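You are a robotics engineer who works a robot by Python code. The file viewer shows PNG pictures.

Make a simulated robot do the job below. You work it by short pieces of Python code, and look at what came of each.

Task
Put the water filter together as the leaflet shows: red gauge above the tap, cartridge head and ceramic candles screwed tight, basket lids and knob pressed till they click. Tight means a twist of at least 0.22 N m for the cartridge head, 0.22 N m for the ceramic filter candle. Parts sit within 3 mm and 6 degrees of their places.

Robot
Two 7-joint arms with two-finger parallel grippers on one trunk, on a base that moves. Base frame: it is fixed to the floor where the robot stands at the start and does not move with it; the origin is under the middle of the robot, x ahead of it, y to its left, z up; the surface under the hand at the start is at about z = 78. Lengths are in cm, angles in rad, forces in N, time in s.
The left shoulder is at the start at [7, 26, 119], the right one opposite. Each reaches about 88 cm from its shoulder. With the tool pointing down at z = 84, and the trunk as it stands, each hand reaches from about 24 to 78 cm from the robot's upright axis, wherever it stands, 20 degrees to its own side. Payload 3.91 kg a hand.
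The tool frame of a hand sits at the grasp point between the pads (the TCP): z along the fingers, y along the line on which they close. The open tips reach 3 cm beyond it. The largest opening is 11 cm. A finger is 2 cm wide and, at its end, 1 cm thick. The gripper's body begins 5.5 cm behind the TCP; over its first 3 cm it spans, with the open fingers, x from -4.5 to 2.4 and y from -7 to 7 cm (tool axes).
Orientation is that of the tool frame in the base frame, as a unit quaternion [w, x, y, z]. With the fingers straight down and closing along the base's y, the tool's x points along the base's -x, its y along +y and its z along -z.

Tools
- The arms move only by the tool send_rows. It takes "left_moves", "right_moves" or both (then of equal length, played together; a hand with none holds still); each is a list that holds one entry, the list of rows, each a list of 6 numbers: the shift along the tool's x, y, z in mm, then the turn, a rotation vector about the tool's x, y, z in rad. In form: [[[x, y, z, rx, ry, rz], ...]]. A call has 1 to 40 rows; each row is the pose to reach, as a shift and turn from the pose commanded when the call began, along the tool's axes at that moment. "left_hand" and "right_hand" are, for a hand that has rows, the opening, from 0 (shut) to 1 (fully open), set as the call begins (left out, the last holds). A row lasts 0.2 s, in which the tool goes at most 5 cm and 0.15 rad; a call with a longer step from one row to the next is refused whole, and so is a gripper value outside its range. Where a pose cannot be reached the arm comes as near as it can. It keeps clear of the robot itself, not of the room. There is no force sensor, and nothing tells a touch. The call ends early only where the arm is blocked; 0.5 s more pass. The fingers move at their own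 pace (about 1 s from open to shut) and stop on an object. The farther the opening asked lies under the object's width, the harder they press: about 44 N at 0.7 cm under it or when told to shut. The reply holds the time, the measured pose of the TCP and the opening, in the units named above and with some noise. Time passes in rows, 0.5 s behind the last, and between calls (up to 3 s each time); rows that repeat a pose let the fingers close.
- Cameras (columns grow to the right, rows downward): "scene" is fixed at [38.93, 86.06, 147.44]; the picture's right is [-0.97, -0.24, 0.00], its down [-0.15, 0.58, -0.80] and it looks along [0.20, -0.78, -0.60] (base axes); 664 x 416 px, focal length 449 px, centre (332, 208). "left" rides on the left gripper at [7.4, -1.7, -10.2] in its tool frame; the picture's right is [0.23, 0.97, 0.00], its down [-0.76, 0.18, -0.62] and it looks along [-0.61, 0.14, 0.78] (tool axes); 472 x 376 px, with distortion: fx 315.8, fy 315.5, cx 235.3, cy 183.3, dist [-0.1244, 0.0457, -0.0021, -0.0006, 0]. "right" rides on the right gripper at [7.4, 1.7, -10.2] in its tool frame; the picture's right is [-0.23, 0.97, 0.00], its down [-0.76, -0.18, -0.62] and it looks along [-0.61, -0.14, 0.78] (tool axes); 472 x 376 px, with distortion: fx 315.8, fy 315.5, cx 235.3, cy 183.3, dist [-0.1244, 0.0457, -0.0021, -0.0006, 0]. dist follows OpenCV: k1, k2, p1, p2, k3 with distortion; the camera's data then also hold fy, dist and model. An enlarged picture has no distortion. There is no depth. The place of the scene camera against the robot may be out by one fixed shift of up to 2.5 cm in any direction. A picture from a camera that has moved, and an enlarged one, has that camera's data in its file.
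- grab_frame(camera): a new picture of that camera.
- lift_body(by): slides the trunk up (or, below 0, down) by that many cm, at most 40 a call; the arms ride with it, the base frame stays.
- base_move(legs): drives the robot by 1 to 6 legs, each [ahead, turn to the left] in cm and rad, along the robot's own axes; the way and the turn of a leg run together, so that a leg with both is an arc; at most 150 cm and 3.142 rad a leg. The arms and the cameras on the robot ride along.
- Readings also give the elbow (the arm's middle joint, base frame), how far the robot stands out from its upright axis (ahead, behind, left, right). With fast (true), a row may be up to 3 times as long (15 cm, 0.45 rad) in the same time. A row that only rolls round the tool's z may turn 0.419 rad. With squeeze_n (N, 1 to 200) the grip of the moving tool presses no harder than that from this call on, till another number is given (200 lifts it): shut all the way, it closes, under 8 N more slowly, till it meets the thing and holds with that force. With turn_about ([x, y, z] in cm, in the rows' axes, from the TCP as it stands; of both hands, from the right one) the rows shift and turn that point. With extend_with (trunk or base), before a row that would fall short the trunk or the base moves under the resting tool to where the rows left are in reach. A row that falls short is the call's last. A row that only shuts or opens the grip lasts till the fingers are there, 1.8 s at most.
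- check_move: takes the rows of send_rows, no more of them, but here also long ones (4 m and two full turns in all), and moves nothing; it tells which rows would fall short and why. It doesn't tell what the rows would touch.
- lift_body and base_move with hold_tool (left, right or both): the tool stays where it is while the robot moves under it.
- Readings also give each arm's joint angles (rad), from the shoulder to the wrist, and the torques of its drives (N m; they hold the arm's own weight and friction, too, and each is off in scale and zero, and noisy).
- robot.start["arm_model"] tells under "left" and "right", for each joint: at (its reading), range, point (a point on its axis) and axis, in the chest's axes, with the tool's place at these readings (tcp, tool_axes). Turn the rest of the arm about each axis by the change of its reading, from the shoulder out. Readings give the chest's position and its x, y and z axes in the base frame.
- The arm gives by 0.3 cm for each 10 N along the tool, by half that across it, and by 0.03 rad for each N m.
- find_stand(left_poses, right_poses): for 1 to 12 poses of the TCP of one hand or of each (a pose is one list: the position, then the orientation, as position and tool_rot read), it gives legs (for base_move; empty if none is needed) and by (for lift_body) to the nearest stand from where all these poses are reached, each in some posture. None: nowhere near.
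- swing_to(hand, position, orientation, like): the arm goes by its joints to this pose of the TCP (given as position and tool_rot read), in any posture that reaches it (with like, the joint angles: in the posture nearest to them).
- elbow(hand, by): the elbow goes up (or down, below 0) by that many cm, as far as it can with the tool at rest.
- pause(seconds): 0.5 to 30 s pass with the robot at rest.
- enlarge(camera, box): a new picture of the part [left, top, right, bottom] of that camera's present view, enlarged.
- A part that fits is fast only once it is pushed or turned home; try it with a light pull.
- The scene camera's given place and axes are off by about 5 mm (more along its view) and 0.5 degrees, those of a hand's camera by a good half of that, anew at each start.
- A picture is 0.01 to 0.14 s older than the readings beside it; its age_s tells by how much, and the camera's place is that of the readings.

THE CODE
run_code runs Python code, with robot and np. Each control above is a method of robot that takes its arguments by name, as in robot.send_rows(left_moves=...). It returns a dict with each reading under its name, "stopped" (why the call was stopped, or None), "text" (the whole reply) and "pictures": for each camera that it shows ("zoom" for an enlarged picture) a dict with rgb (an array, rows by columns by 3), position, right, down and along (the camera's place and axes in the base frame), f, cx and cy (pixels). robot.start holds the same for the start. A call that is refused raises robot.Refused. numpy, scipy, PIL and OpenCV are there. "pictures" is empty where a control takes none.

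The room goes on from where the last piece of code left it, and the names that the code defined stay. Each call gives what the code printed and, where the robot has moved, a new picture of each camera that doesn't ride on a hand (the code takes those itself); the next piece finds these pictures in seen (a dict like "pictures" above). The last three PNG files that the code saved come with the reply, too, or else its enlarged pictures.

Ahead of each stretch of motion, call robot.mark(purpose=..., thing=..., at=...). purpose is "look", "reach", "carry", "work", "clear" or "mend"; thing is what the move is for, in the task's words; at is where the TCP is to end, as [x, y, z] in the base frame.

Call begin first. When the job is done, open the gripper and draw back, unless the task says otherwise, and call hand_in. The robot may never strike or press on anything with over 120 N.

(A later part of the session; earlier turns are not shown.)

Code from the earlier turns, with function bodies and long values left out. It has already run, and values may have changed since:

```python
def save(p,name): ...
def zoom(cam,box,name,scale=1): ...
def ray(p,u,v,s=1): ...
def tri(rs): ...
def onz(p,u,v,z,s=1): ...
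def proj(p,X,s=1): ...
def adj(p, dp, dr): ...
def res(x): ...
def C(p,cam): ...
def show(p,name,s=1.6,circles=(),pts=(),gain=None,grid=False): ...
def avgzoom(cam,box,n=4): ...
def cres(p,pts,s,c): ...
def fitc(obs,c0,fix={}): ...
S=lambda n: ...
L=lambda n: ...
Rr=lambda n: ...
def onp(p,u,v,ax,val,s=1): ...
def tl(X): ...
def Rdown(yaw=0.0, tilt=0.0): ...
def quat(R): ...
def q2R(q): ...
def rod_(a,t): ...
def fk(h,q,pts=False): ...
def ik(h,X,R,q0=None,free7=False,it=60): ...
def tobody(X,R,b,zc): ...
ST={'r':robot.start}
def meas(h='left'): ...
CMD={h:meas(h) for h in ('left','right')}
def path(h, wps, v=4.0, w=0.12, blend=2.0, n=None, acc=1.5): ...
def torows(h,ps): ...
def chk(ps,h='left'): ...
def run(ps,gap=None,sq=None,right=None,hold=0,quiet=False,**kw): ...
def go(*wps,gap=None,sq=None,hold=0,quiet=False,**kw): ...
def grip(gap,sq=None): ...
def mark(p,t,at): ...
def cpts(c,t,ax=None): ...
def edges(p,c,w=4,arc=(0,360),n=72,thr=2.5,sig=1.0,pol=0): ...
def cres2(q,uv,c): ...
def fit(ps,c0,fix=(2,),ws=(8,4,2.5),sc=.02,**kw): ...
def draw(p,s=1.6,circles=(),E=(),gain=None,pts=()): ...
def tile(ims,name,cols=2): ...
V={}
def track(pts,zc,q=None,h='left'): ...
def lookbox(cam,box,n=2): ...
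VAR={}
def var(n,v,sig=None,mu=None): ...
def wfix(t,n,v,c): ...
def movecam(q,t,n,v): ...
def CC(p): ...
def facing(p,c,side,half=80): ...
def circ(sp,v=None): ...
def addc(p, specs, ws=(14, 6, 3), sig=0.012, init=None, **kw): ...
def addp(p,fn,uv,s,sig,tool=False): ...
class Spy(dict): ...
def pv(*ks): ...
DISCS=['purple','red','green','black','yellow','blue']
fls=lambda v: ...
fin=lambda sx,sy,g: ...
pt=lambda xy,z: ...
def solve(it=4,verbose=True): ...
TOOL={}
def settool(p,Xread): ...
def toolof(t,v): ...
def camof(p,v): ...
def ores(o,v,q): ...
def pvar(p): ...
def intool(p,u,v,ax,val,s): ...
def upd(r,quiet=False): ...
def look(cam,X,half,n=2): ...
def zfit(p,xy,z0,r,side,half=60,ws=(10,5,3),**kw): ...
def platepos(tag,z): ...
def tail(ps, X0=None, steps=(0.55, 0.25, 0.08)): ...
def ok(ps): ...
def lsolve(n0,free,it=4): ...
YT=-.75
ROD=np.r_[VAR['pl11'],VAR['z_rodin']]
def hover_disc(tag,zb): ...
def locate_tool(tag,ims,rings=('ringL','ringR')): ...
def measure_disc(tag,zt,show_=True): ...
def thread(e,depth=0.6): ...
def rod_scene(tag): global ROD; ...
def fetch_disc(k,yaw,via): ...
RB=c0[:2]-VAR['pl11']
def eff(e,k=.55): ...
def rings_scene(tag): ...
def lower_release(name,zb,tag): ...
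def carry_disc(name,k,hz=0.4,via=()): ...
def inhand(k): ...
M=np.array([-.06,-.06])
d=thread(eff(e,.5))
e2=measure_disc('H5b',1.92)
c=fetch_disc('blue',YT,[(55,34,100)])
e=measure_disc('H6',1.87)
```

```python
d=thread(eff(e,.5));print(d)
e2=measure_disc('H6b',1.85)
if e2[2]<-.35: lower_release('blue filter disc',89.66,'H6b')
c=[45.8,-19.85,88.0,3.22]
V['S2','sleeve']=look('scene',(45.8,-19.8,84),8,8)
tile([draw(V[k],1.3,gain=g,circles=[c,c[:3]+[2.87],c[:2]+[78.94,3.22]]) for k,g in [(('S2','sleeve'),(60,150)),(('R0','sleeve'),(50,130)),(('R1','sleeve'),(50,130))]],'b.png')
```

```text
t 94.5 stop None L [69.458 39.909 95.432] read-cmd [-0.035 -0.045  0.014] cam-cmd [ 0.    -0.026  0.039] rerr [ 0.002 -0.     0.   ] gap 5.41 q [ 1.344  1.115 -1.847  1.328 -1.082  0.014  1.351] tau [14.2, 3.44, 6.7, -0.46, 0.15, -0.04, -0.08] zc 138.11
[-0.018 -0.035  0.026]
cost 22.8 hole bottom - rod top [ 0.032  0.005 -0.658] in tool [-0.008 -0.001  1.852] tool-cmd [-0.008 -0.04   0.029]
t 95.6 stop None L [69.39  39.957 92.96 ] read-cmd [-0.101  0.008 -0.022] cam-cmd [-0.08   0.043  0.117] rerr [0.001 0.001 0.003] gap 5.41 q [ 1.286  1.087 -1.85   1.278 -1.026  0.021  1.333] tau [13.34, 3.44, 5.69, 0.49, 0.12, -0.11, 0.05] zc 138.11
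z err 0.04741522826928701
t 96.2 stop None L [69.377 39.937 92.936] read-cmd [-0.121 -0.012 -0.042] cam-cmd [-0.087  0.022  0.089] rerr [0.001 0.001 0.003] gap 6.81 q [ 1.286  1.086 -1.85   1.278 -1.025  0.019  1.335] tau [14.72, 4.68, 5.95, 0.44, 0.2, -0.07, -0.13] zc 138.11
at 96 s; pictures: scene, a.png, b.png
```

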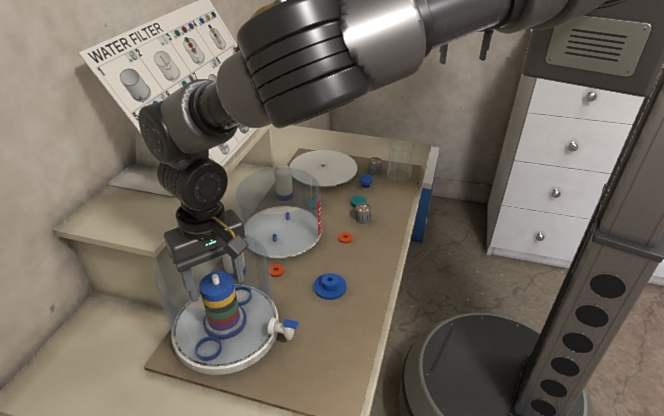

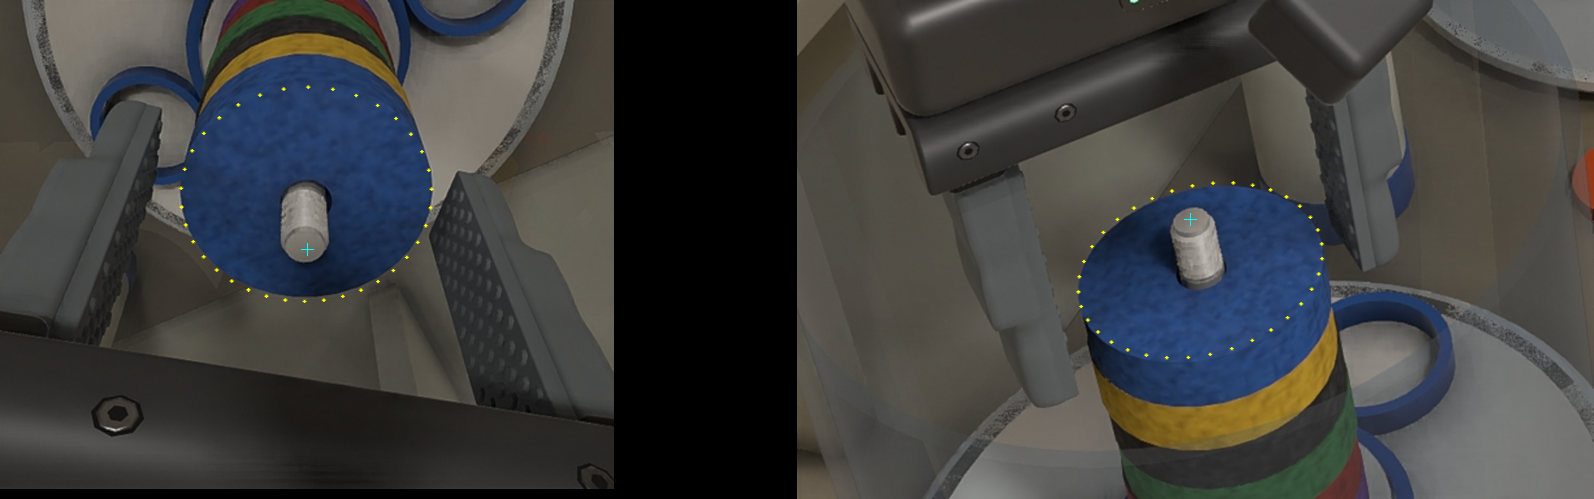

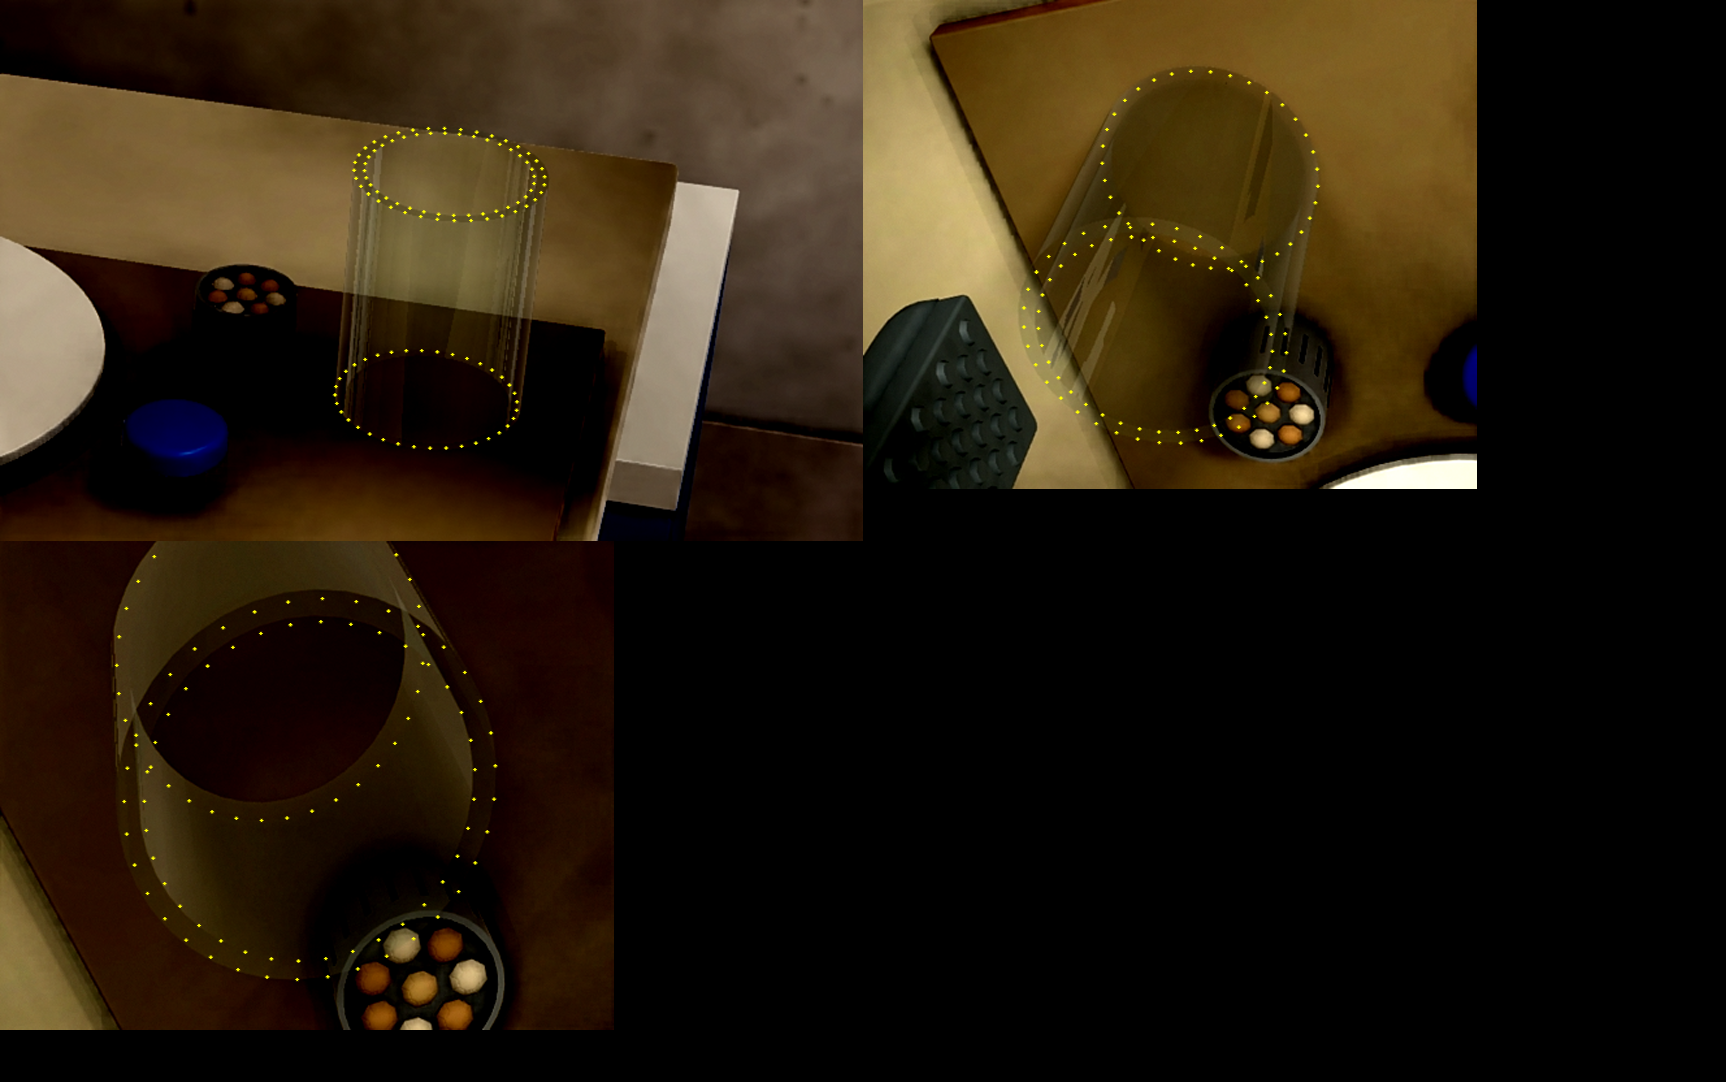

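```python
for r0 in (3.28,2.9):
    print(fit([V['S2','sleeve'],V['R0','sleeve'],V['R1','sleeve']],[45.73,-19.9,88.0,r0],fix=(),ws=(5,3,2.5),thr=.8,sig=1.3)[::2])
solve(2)
X,R=CMD['left'];c=np.array([45.73,-19.92])-M
ps=ok(tail(path('left',[((X[0],X[1],100),R),((59,20,100.5),R),((48,-12,98),R),((c[0],c[1],94.5),R),((c[0],c[1],87.5),R)],blend=2.0,v=4.3)))
mark('reach','clear cartridge sleeve',(c[0],c[1],87.5));run(ps,gap=8.0)
V['L14','sl']=look('left',(45.73,-19.9,85.5),6.5,6);V['L14','all']=lookbox('left',[1,1,471,375],3)
c=[45.73,-19.9,88.0,3.28]
tile([draw(V['L14','sl'],2,gain=(40,140),circles=[c,c[:3]+[2.9],c[:2]+[78.94,3.28],c[:2]+[78.94,2.9]])],'a.png')
tile([draw(V['L14','all'],2)],'b.png')
```

```text
(array([ 45.714, -19.877,  87.989,   3.289]), (191, 0.008))
(array([ 45.714, -19.878,  87.991,   2.891]), (178, 0.01))
cost 317.4 obs 239 worst [(86, 'scene', 15.0, ('pl5', 'z_pl5', 'r_plate'), 6.1), (53, 'left', 0.0, ('ring', 'z_ring', 'r_rin'), 5.6), (130, 'scene', 20.1, 'p', 5.5), (110, 'scene', 17.5, ('pl8', 'z_pl8', 'r_plate'), 4.5)]
t 101.3 stop None L [ 45.684 -20.007  87.597] read-cmd [-0.13 -0.06  0.1 ] cam-cmd [-0.083 -0.233  0.094] rerr [-0.001  0.     0.001] gap 8.02 q [ 1.201 -0.237 -1.967  1.22  -1.164 -0.234  2.599] tau [17.19, -3.53, 5.79, 1.75, 0.18, -0.04, -0.09] zc 137.93
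at 101 s; pictures: scene, a.png, b.png
```

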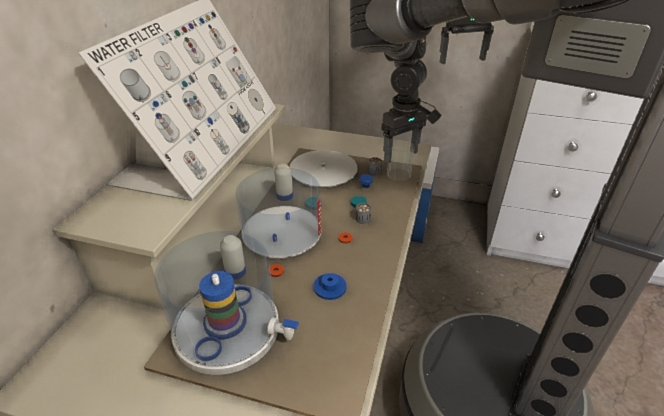

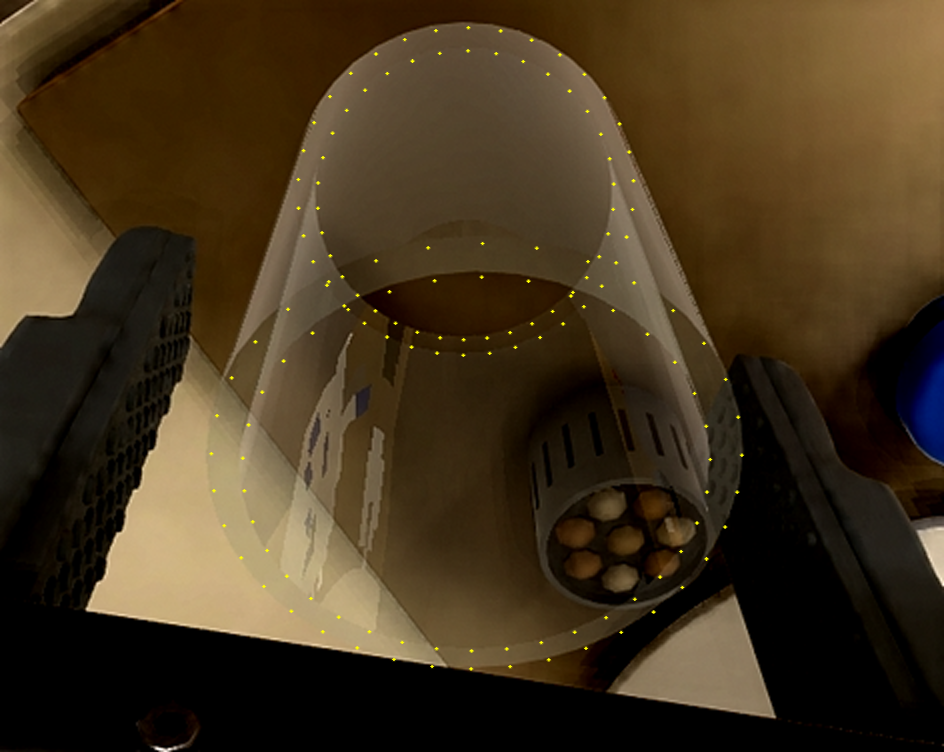

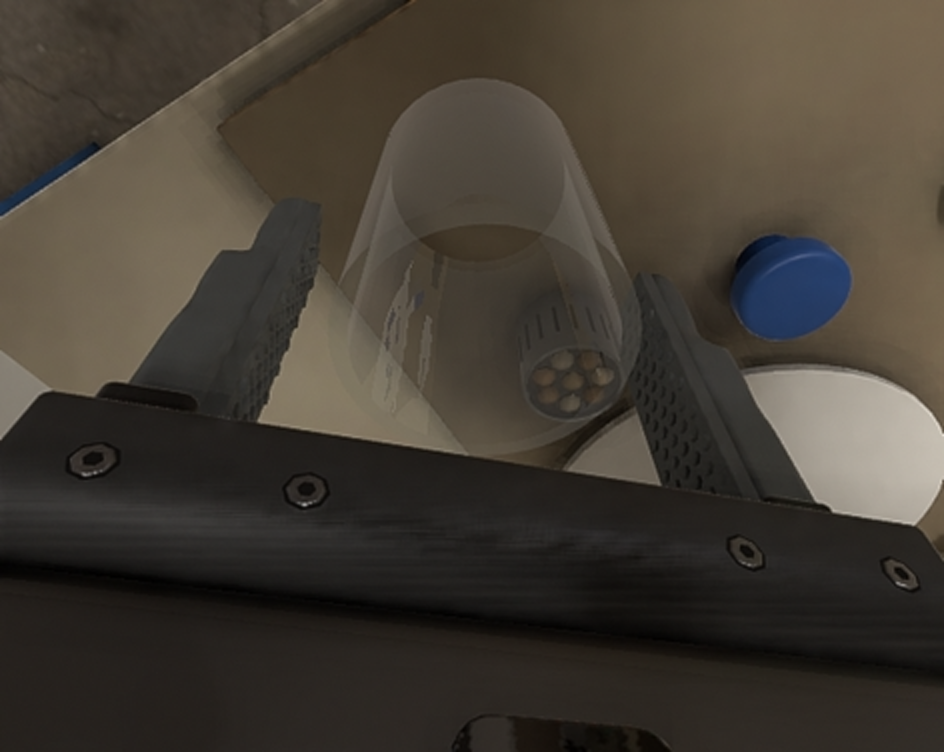

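```python
var('slv',[45.71,-19.88]);var('z_slv',87.99,.1);var('r_slo',3.289,.02);var('r_sli',2.891,.02)
p=look('scene',np.r_[VAR['ring'],87.5],7,4);V['S14','stack']=p
zp=VAR['z_pl11'][0];print(zp,VAR['ring']);E_=[];STK={}
for i,k in enumerate(DISCS):
    c=np.r_[VAR['ring'],zp+1.497*i,2.778];c,E,st=fit(p,c,fix=(2,3),ws=(7,4,2.5),arc=facing(p,c,'near',78));E_+=E;STK[k]=c[:2];print(k,c[:2]-VAR['ring'],st)
c=np.r_[VAR['ring'],zp+1.497*6,2.778];c,E,st=fit(p,c,fix=(2,3),ws=(7,4,2.5),arc=facing(p,c,'far',80));E_+=E;print('top',c[:2]-VAR['ring'],st)
c=np.r_[VAR['ring'],zp,3.29];c,E,st=fit(p,c,fix=(2,3),ws=(4,2.5),arc=facing(p,c,'near',80));E_+=E;print('plate',c[:2]-VAR['ring'],st)
im2,c=rod_scene('sl');ROD[:2]=c[:2]-RB;print('rod',ROD[:2]-VAR['ring']);rings_scene('s')
tile([draw(p,2,E=E_)],'a.png')
```

```text
82.15264834539929 [69.407 39.836]
purple [0.03  0.082] (26, 0.003)
red [0.027 0.119] (31, 0.002)
green [-0.019  0.056] (31, 0.003)
black [0.013 0.049] (31, 0.007)
yellow [0.028 0.177] (31, 0.003)
blue [-0.026  0.164] (32, 0.004)
top [-0.017  0.139] (32, 0.003)
plate [-0.038  0.148] (16, 0.005)
rod top [0.065 0.006] (30, 0.002)
rod [-0.025  0.107]
tank shift [array([-0.003, -0.004]), array([-0.005,  0.   ])]
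at 101 s; pictures: a.png
```

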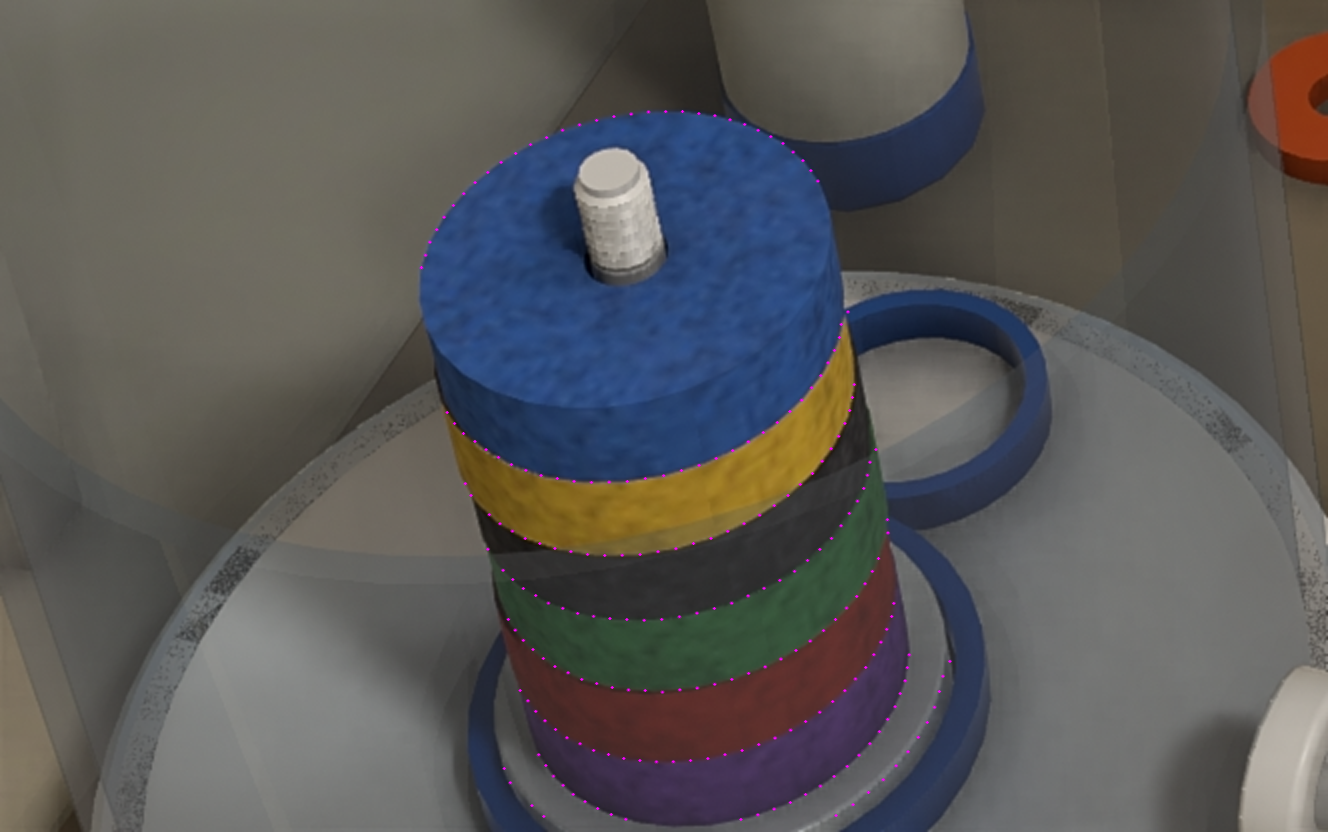

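```python
grip(0,sq=18)
t=ST['r']['time'];p=look('left',(45.73,-19.9,85.5),6.5,6);V['L15','sl']=p
ca,Ea,st=fit(p,[45.7,-19.9,87.99,2.891],fix=(2,3),ws=(8,4,2.5),thr=.8,sig=1.3);X,R=toolof(t,VAR);print(R.T@(ca[:3]-X),st)
cb,Eb,st=fit(p,[45.7,-19.9,78.92,3.289],fix=(2,3),ws=(8,4,2.5),thr=.8,sig=1.3,arc=facing(p,ca,'near',70));print(R.T@(cb[:3]-X),st)
SLB=R.T@(cb[:3]-X);SLT=R.T@(ca[:3]-X)
tile([draw(p,1.6,gain=(40,140),E=Ea+Eb)],'b.png')
TG=VAR['ring']+[0,.11];X,R=CMD['left'];oh=R@SLB;H=np.r_[TG-M-oh[:2],91.14+.35-oh[2]-.05]
ps=ok(tail(path('left',[((X[0],X[1],X[2]+7),R),((51,-3,103),R),((60,22,104.8),R),(np.r_[H[:2],104.8],R),(H,R)],blend=2.0,v=4.3)))
mark('carry','clear cartridge sleeve',(H[0],H[1],90.8));run(ps)
V['L16','sl']=look('left',np.r_[TG,96],6.5,6);V['S16','sl']=look('scene',np.r_[TG,94],6,6)
X,R=toolof(ST['r']['time'],VAR);cb=X+R@SLB;ca=X+R@SLT;print(cb[:2]-TG,cb[2])
cs=[np.r_[cb,3.289],np.r_[cb,2.891],np.r_[ca,3.289]]
tile([draw(V['L16','sl'],1.7,circles=cs),draw(V['S16','sl'],1.5,circles=cs)],'a.png')
```

```text
t 102.7 stop None L [ 45.652 -19.852  87.637] read-cmd [-0.15 -0.03  0.15] cam-cmd [-0.126  0.045  0.125] rerr [0.001 0.    0.   ] gap 6.54 q [ 1.201 -0.236 -1.965  1.223 -1.166 -0.236  2.601] tau [16.95, -3.54, 5.72, 1.22, -0.07, 0.03, -0.14] zc 137.93
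[ 0.108 -0.004 -0.353] (60, 0.008)
[ 0.111 -0.02   8.717] (28, 0.003)
t 107.7 stop None L [ 69.624  39.901 100.193] read-cmd [ 0.048 -0.064  0.043] cam-cmd [ 0.077 -0.023  0.028] rerr [ 0.001 -0.001  0.001] gap 6.54 q [ 1.557  1.138 -2.019  1.415 -1.115  0.063  1.412] tau [14.64, 0.4, 6.53, 0.48, 0.2, -0.04, -0.01] zc 138.62
[0.134 0.024] 91.47543863180181
at 108 s; pictures: scene, b.png, a.png
```

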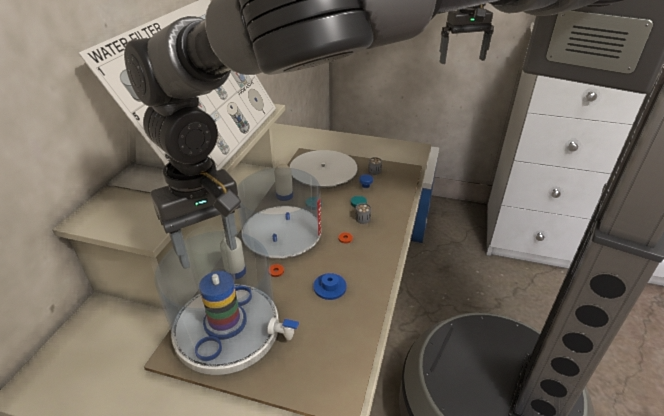

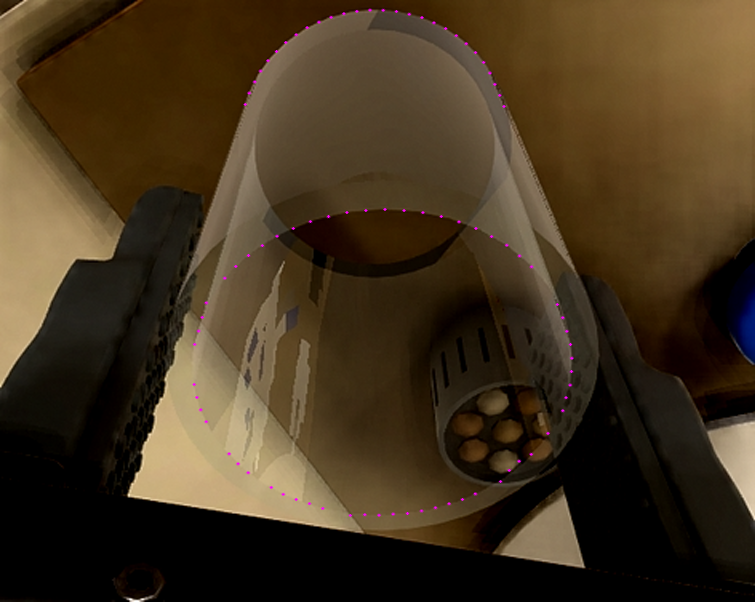

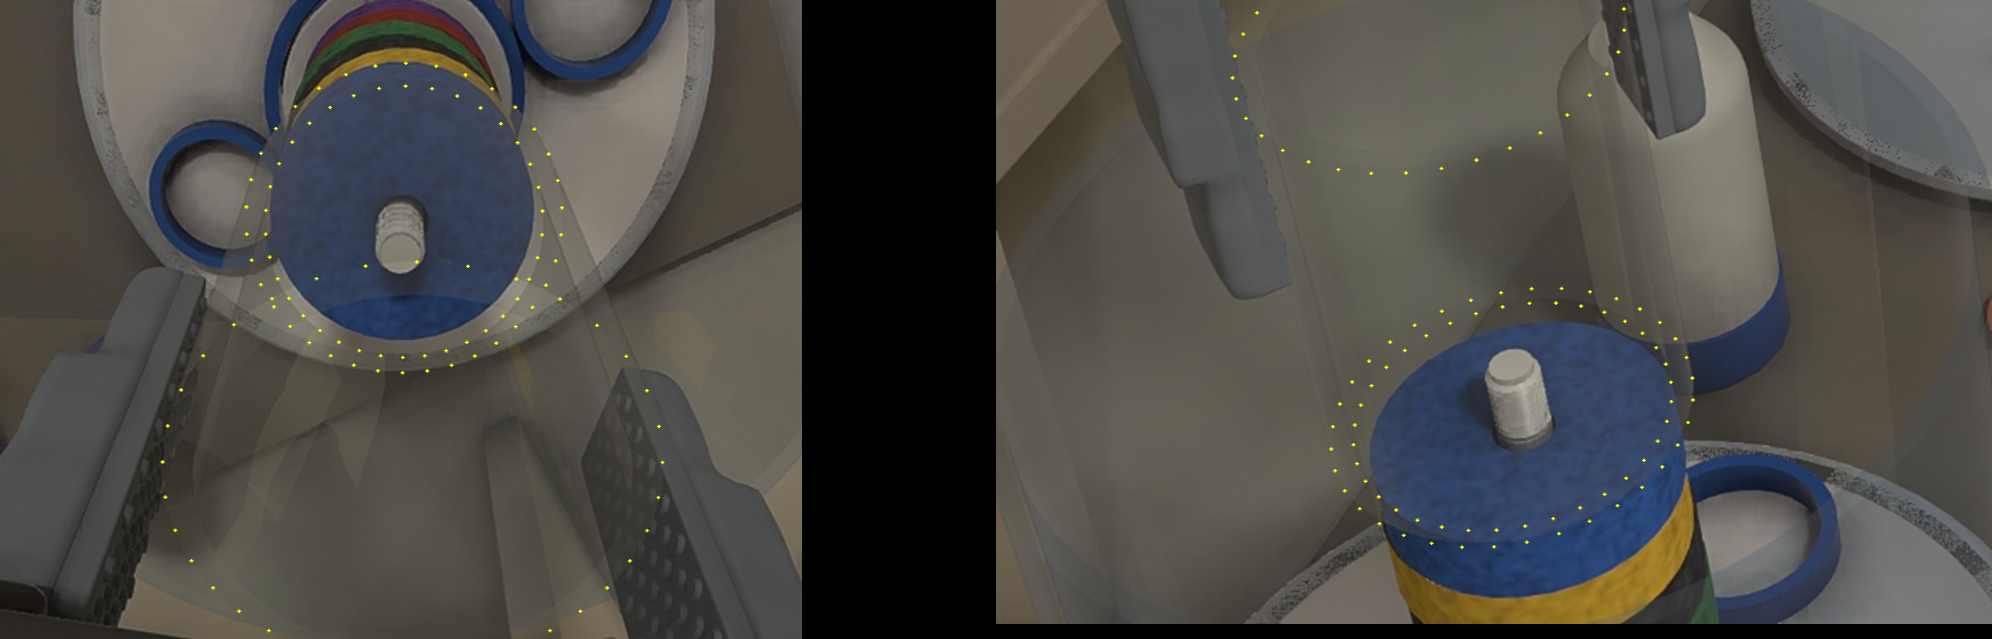

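```python
def sleeve_off(tag):
    t=ST['r']['time'];ims=[];n0=locate_tool(tag,ims);nk='n_left_%s'%t;lsolve(n0,[nk]);X,R=toolof(t,VAR)
    p=look('left',X+R@[0,0,4],6.5,6);V[tag,'sl']=p
    ca,Ea,st=fit(p,np.r_[X+R@SLT,2.891],fix=(2,3),ws=(5,3,2.5),thr=.8,sig=1.3);print('top in tool',R.T@(ca[:3]-X),st)
    pz=look('left',np.r_[VAR['ring'],91.1],4,4);cd,Ed,st=fit(pz,np.r_[VAR['ring']+[-.02,.14],91.14,2.778],fix=(2,3),ws=(6,3,2.5),arc=facing(p,ca,'far',90));print('blue top - ring',cd[:2]-VAR['ring'],st)
    cb=X+R@SLB
    cb2,Eb,st=fit(pz,np.r_[cb,3.289],fix=(2,3),ws=(4,2.5),thr=.8,sig=1.3,arc=facing(p,ca,'near',85));print('bottom seen - predicted',cb2[:3]-cb,st)
    print('bottom - ring',cb[:2]-VAR['ring'],cb[2],'tool-cmd',X-CMD['left'][0])
    tile([draw(p,1.4,E=Ea),draw(pz,1.4,E=Ed+Eb)],'a.png');return cb,cd
cb,cd=sleeve_off('SL1')
```

```text
top in tool [ 0.109 -0.005 -0.353] (53, 0.011)
blue top - ring [-0.032  0.159] (35, 0.004)
bottom seen - predicted [-0.     0.015  0.   ] (23, 0.009)
bottom - ring [0.072 0.137] 91.54094125983747 tool-cmd [ 0.002 -0.04   0.101]
at 108 s; pictures: a.png
```

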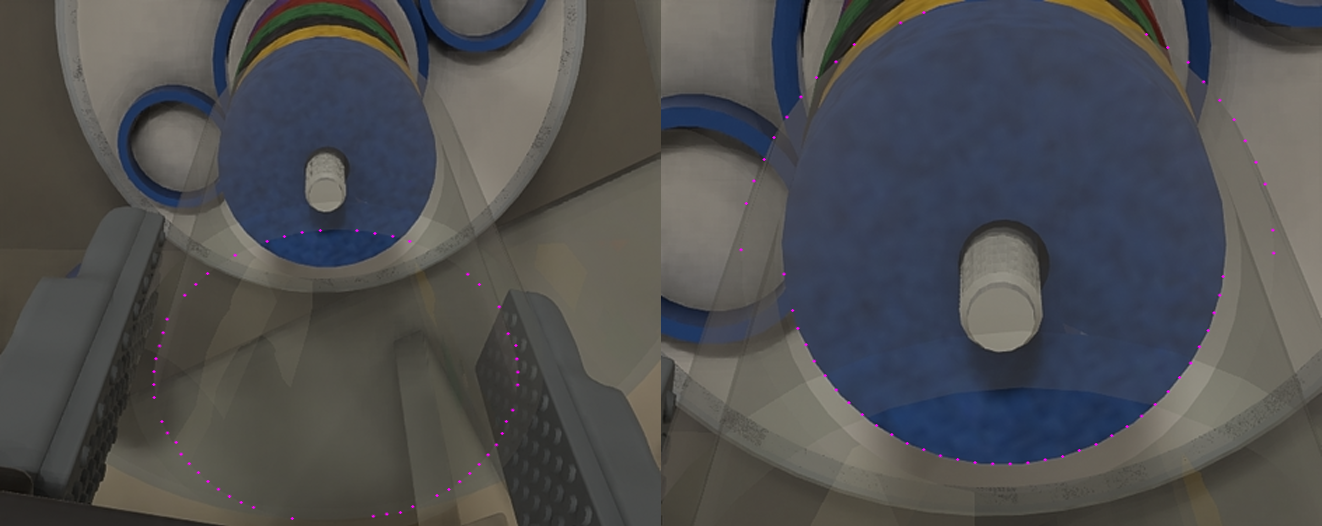

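```python
def step(dx,v=1.0,acc=1.0,tol=.4,**kw):
    X,R=CMD['left'];r=go((X+dx,R),v=v,acc=acc,**kw);ez=TOOL[r['time']][0][2]-CMD['left'][0][2]
    return ez<tol
X,R=CMD['left']
run([(X+[-.06,0,-.15],R),(X+[-.06,0,-.55],R),(X+[-.06,0,-1.1],R)])
ez=TOOL[ST['r']['time']][0][2]-CMD['left'][0][2]
if ez<.35 and step([0.01,-.04,-2.9]):
    cb,cd=sleeve_off('SL2')
```

```text
t 108.7 stop None L [69.452 39.949 99.051] read-cmd [-0.032  0.106 -0.097] cam-cmd [-0.068 -0.097  0.084] rerr [0.001 0.002 0.001] gap 6.54 q [ 1.527  1.133 -2.019  1.403 -1.087  0.059  1.407] tau [13.09, 0.64, 6.22, -0.34, 0.08, -0.07, -0.16] zc 138.63
t 110.0 stop None L [69.348 39.802 96.28 ] read-cmd [-0.222 -0.054  0.143] cam-cmd [-0.106 -0.149  0.102] rerr [ 0.002  0.    -0.001] gap 6.54 q [ 1.45   1.101 -2.018  1.356 -1.018  0.058  1.401] tau [14.7, 1.94, 5.61, -0.47, 0.05, 0.05, -0.07] zc 138.72
top in tool [ 0.189  0.002 -0.352] (40, 0.009)
blue top - ring [ 0.096 -0.014] (36, 0.004)
bottom seen - predicted [ 0.071 -0.078  0.   ] (3, 0.01)
bottom - ring [-0.087  0.023] 87.55092963234706 tool-cmd [-0.097 -0.126  0.111]
at 110 s; pictures: scene, a.png
```

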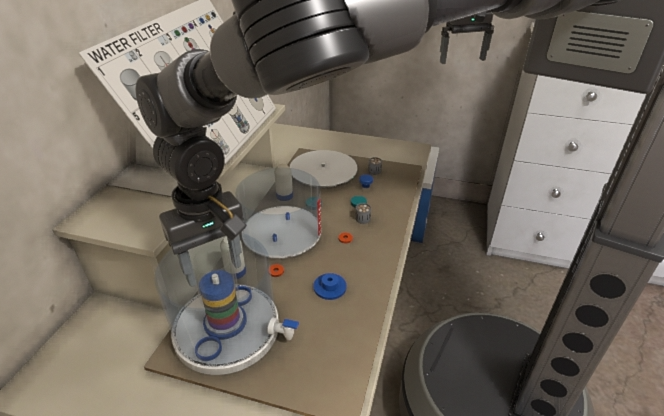

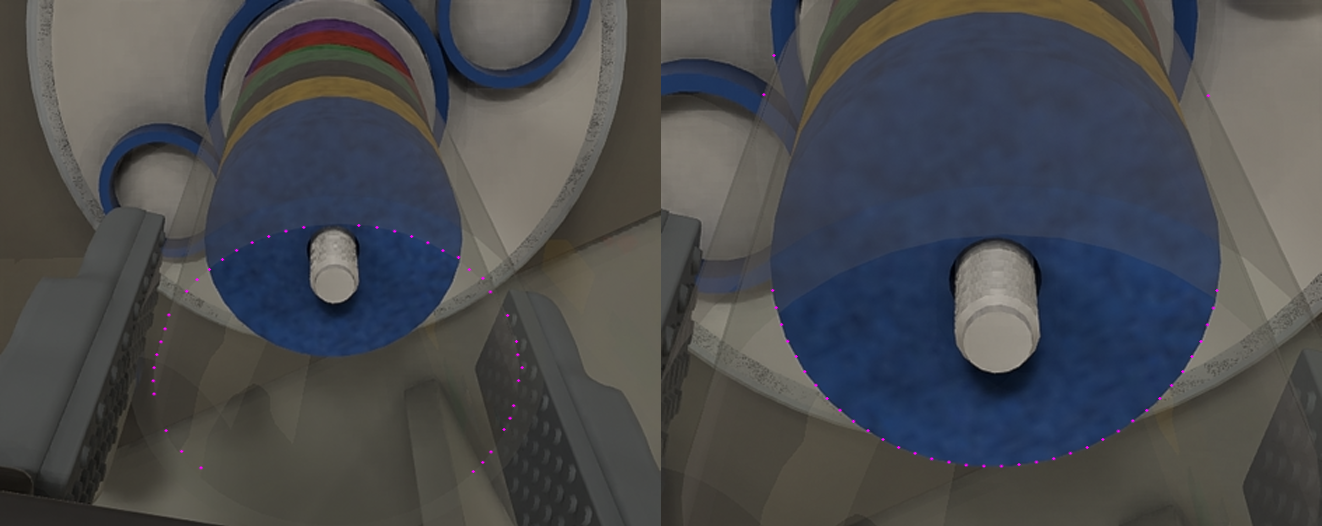

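```python
p=look('scene',np.r_[VAR['ring'],89],7,8);V['S17','sl']=p
X,R=toolof(ST['r']['time'],VAR);cb=X+R@SLB;ca=X+R@SLT
tile([draw(p,2.2,gain=(20,170)),],'a.png')
tile([draw(p,2.2,gain=(20,170),circles=[np.r_[cb,3.289],np.r_[ca,3.289],np.r_[VAR['ring']+[-.02,.14],91.14,2.778]])],'b.png')
```

```text
at 110 s; pictures: a.png, b.png
```

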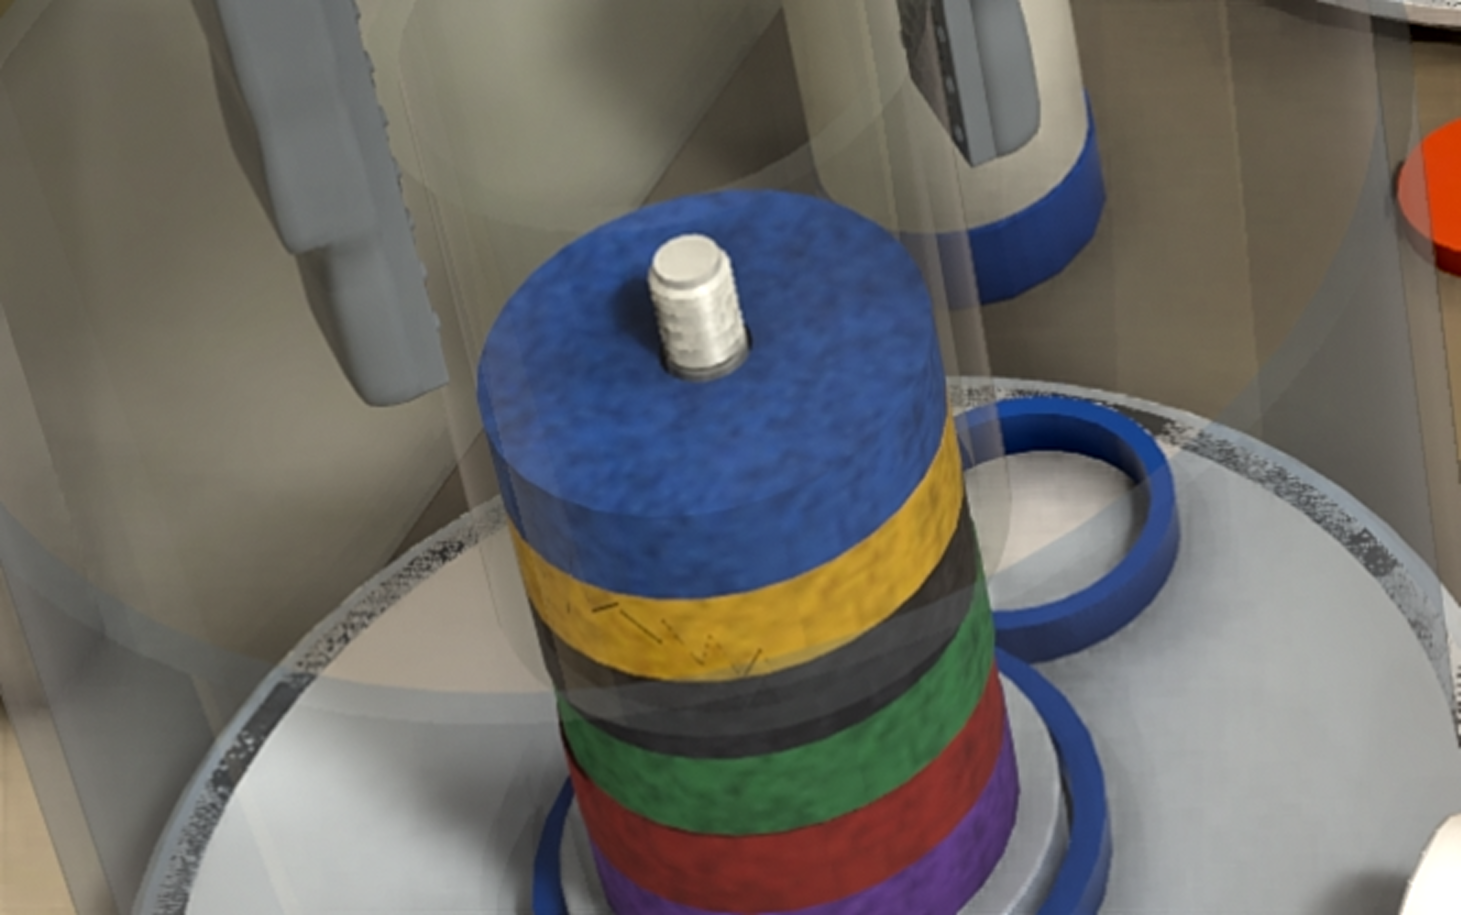

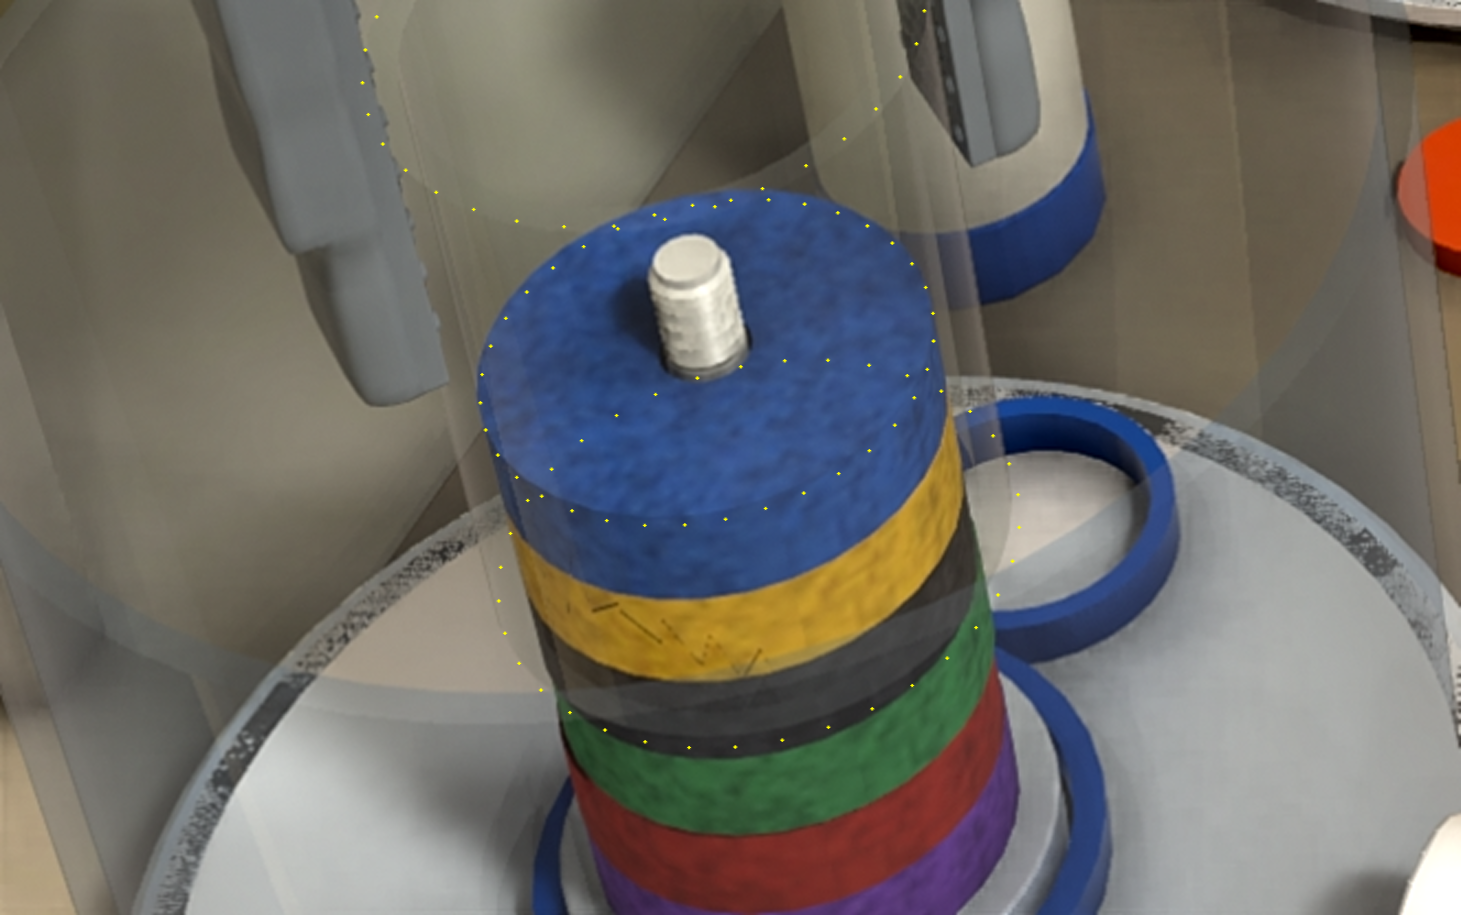

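```python
okk=step([.06,.06,-2.8],gap=0,sq=6)
p=look('scene',np.r_[VAR['ring'],87],7,8)
X,R=toolof(ST['r']['time'],VAR);cb=X+R@SLB;ca=X+R@SLT
tile([draw(p,2,gain=(20,170),circles=[np.r_[cb,3.289],np.r_[ca,3.289]])],'b.png')
cb,cd=sleeve_off('SL3')
```

```text
t 111.3 stop None L [69.59  39.964 93.714] read-cmd [0.068 0.006 0.303] cam-cmd [-0.033 -0.006  0.411] rerr [0.    0.002 0.001] gap 6.56 q [ 1.382  1.07  -2.016  1.288 -0.96   0.073  1.381] tau [12.48, 2.26, 4.47, -0.16, 0.34, 0.2, -0.08] zc 138.73
top in tool [ 0.182  0.005 -0.352] (42, 0.01)
blue top - ring [0.098 0.075] (36, 0.004)
bottom seen - predicted [ 0.016 -0.079  0.   ] (5, 0.013)
bottom - ring [0.062 0.217] 85.03616791038714 tool-cmd [0.006 0.021 0.396]
at 111 s; pictures: scene, b.png, a.png
```

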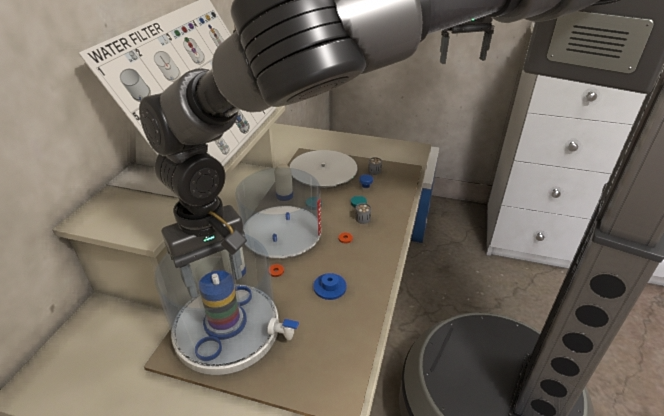

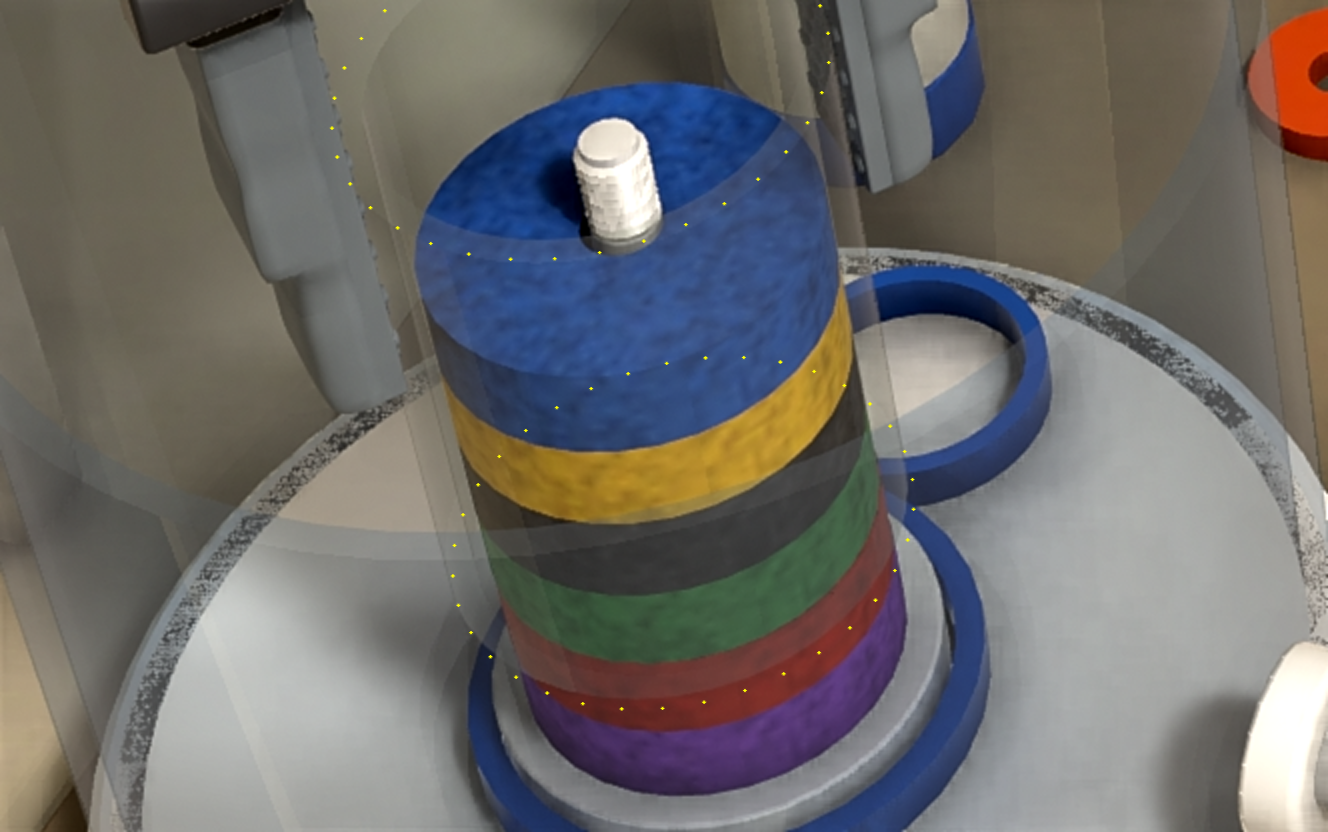

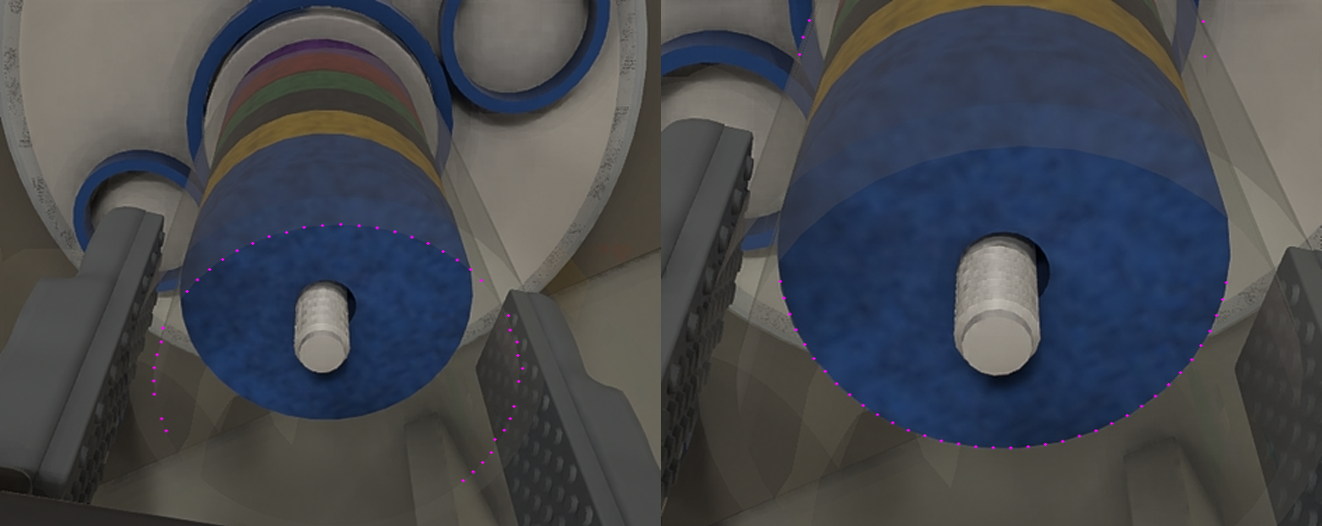

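```python
p=look('scene',np.r_[VAR['ring'],86],5,8)
c=np.r_[VAR['ring']+[.15,.05],85.13,3.289];cb,E,st=fit(p,c,fix=(2,3),ws=(5,3,2.5),arc=facing(p,c,'near',95),thr=.8,sig=1.2);print(cb[:2]-VAR['ring'],st);E_=E
for i,k in enumerate(DISCS):
    c=np.r_[VAR['ring'],zp+1.497*i,2.778];c,E,st=fit(p,c,fix=(2,3),ws=(7,4,2.5),arc=facing(p,c,'near',78));print(k,c[:2]-VAR['ring'],st)
tile([draw(p,2,gain=(20,170),E=E_)],'a.png')
X,R=toolof(ST['r']['time'],VAR);print(R.T@(cb[:3]-X))
```

```text
[0.169 0.136] (35, 0.011)
purple [ 0.106 -0.018] (32, 0.003)
red [0.101 0.017] (32, 0.002)
green [0.125 0.021] (31, 0.004)
black [0.114 0.057] (31, 0.004)
yellow [0.108 0.057] (32, 0.006)
blue [0.088 0.078] (32, 0.004)
[-0.022 -0.007  8.623]
at 111 s; pictures: a.png
```

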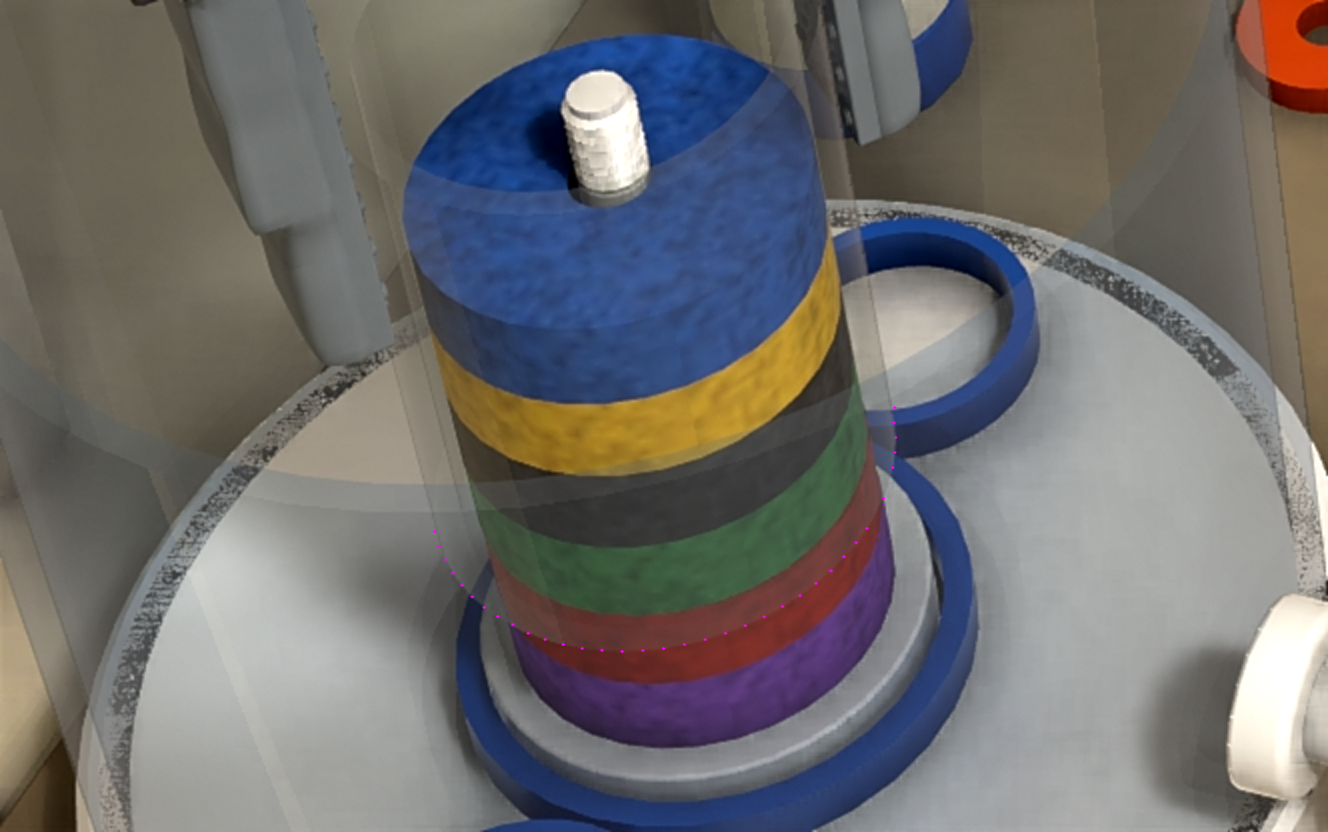

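```python
X,R=CMD['left'];d=np.array([-.08,-.14,0])
r=run([(X+[0,0,.35]+d*.5,R),(X+d+[0,0,.35],R),(X+d+[0,0,0],R),(X+d+[0,0,-.6],R),(X+d+[0,0,-1.2],R),(X+d+[0,0,-1.65],R)])
ez=TOOL[r['time']][0][2]-CMD['left'][0][2]
if ez<.3: step([0,0,90.72-CMD['left'][0][2]],v=.6)
p=look('scene',np.r_[VAR['ring'],87],7,8)
X,R=toolof(ST['r']['time'],VAR);cb=X+R@SLB;ca=X+R@SLT;print(cb)
tile([draw(p,2,gain=(20,170),circles=[np.r_[cb,3.289],np.r_[ca,3.289]])],'b.png')
```

```text
t 112.9 stop None L [69.563 39.71  91.698] read-cmd [ 0.108 -0.064  0.003] cam-cmd [ 0.034 -0.163 -0.022] rerr [ 0.     0.001 -0.   ] gap 6.55 q [ 1.333  1.047 -2.011  1.262 -0.92   0.07   1.382] tau [14.39, 2.88, 5.4, -0.24, -0.01, 0.14, -0.11] zc 138.54
t 113.8 stop None L [69.467 39.835 90.809] read-cmd [0.058 0.066 0.12 ] cam-cmd [-0.108 -0.045  0.057] rerr [ 0.001 -0.    -0.   ] gap 6.55 q [ 1.309  1.037 -2.009  1.237 -0.899  0.075  1.375] tau [14.3, 3.39, 4.32, 0.64, -0.2, -0.14, 0.03] zc 138.56
[69.375 39.907 82.091]
at 114 s; pictures: scene, b.png
```

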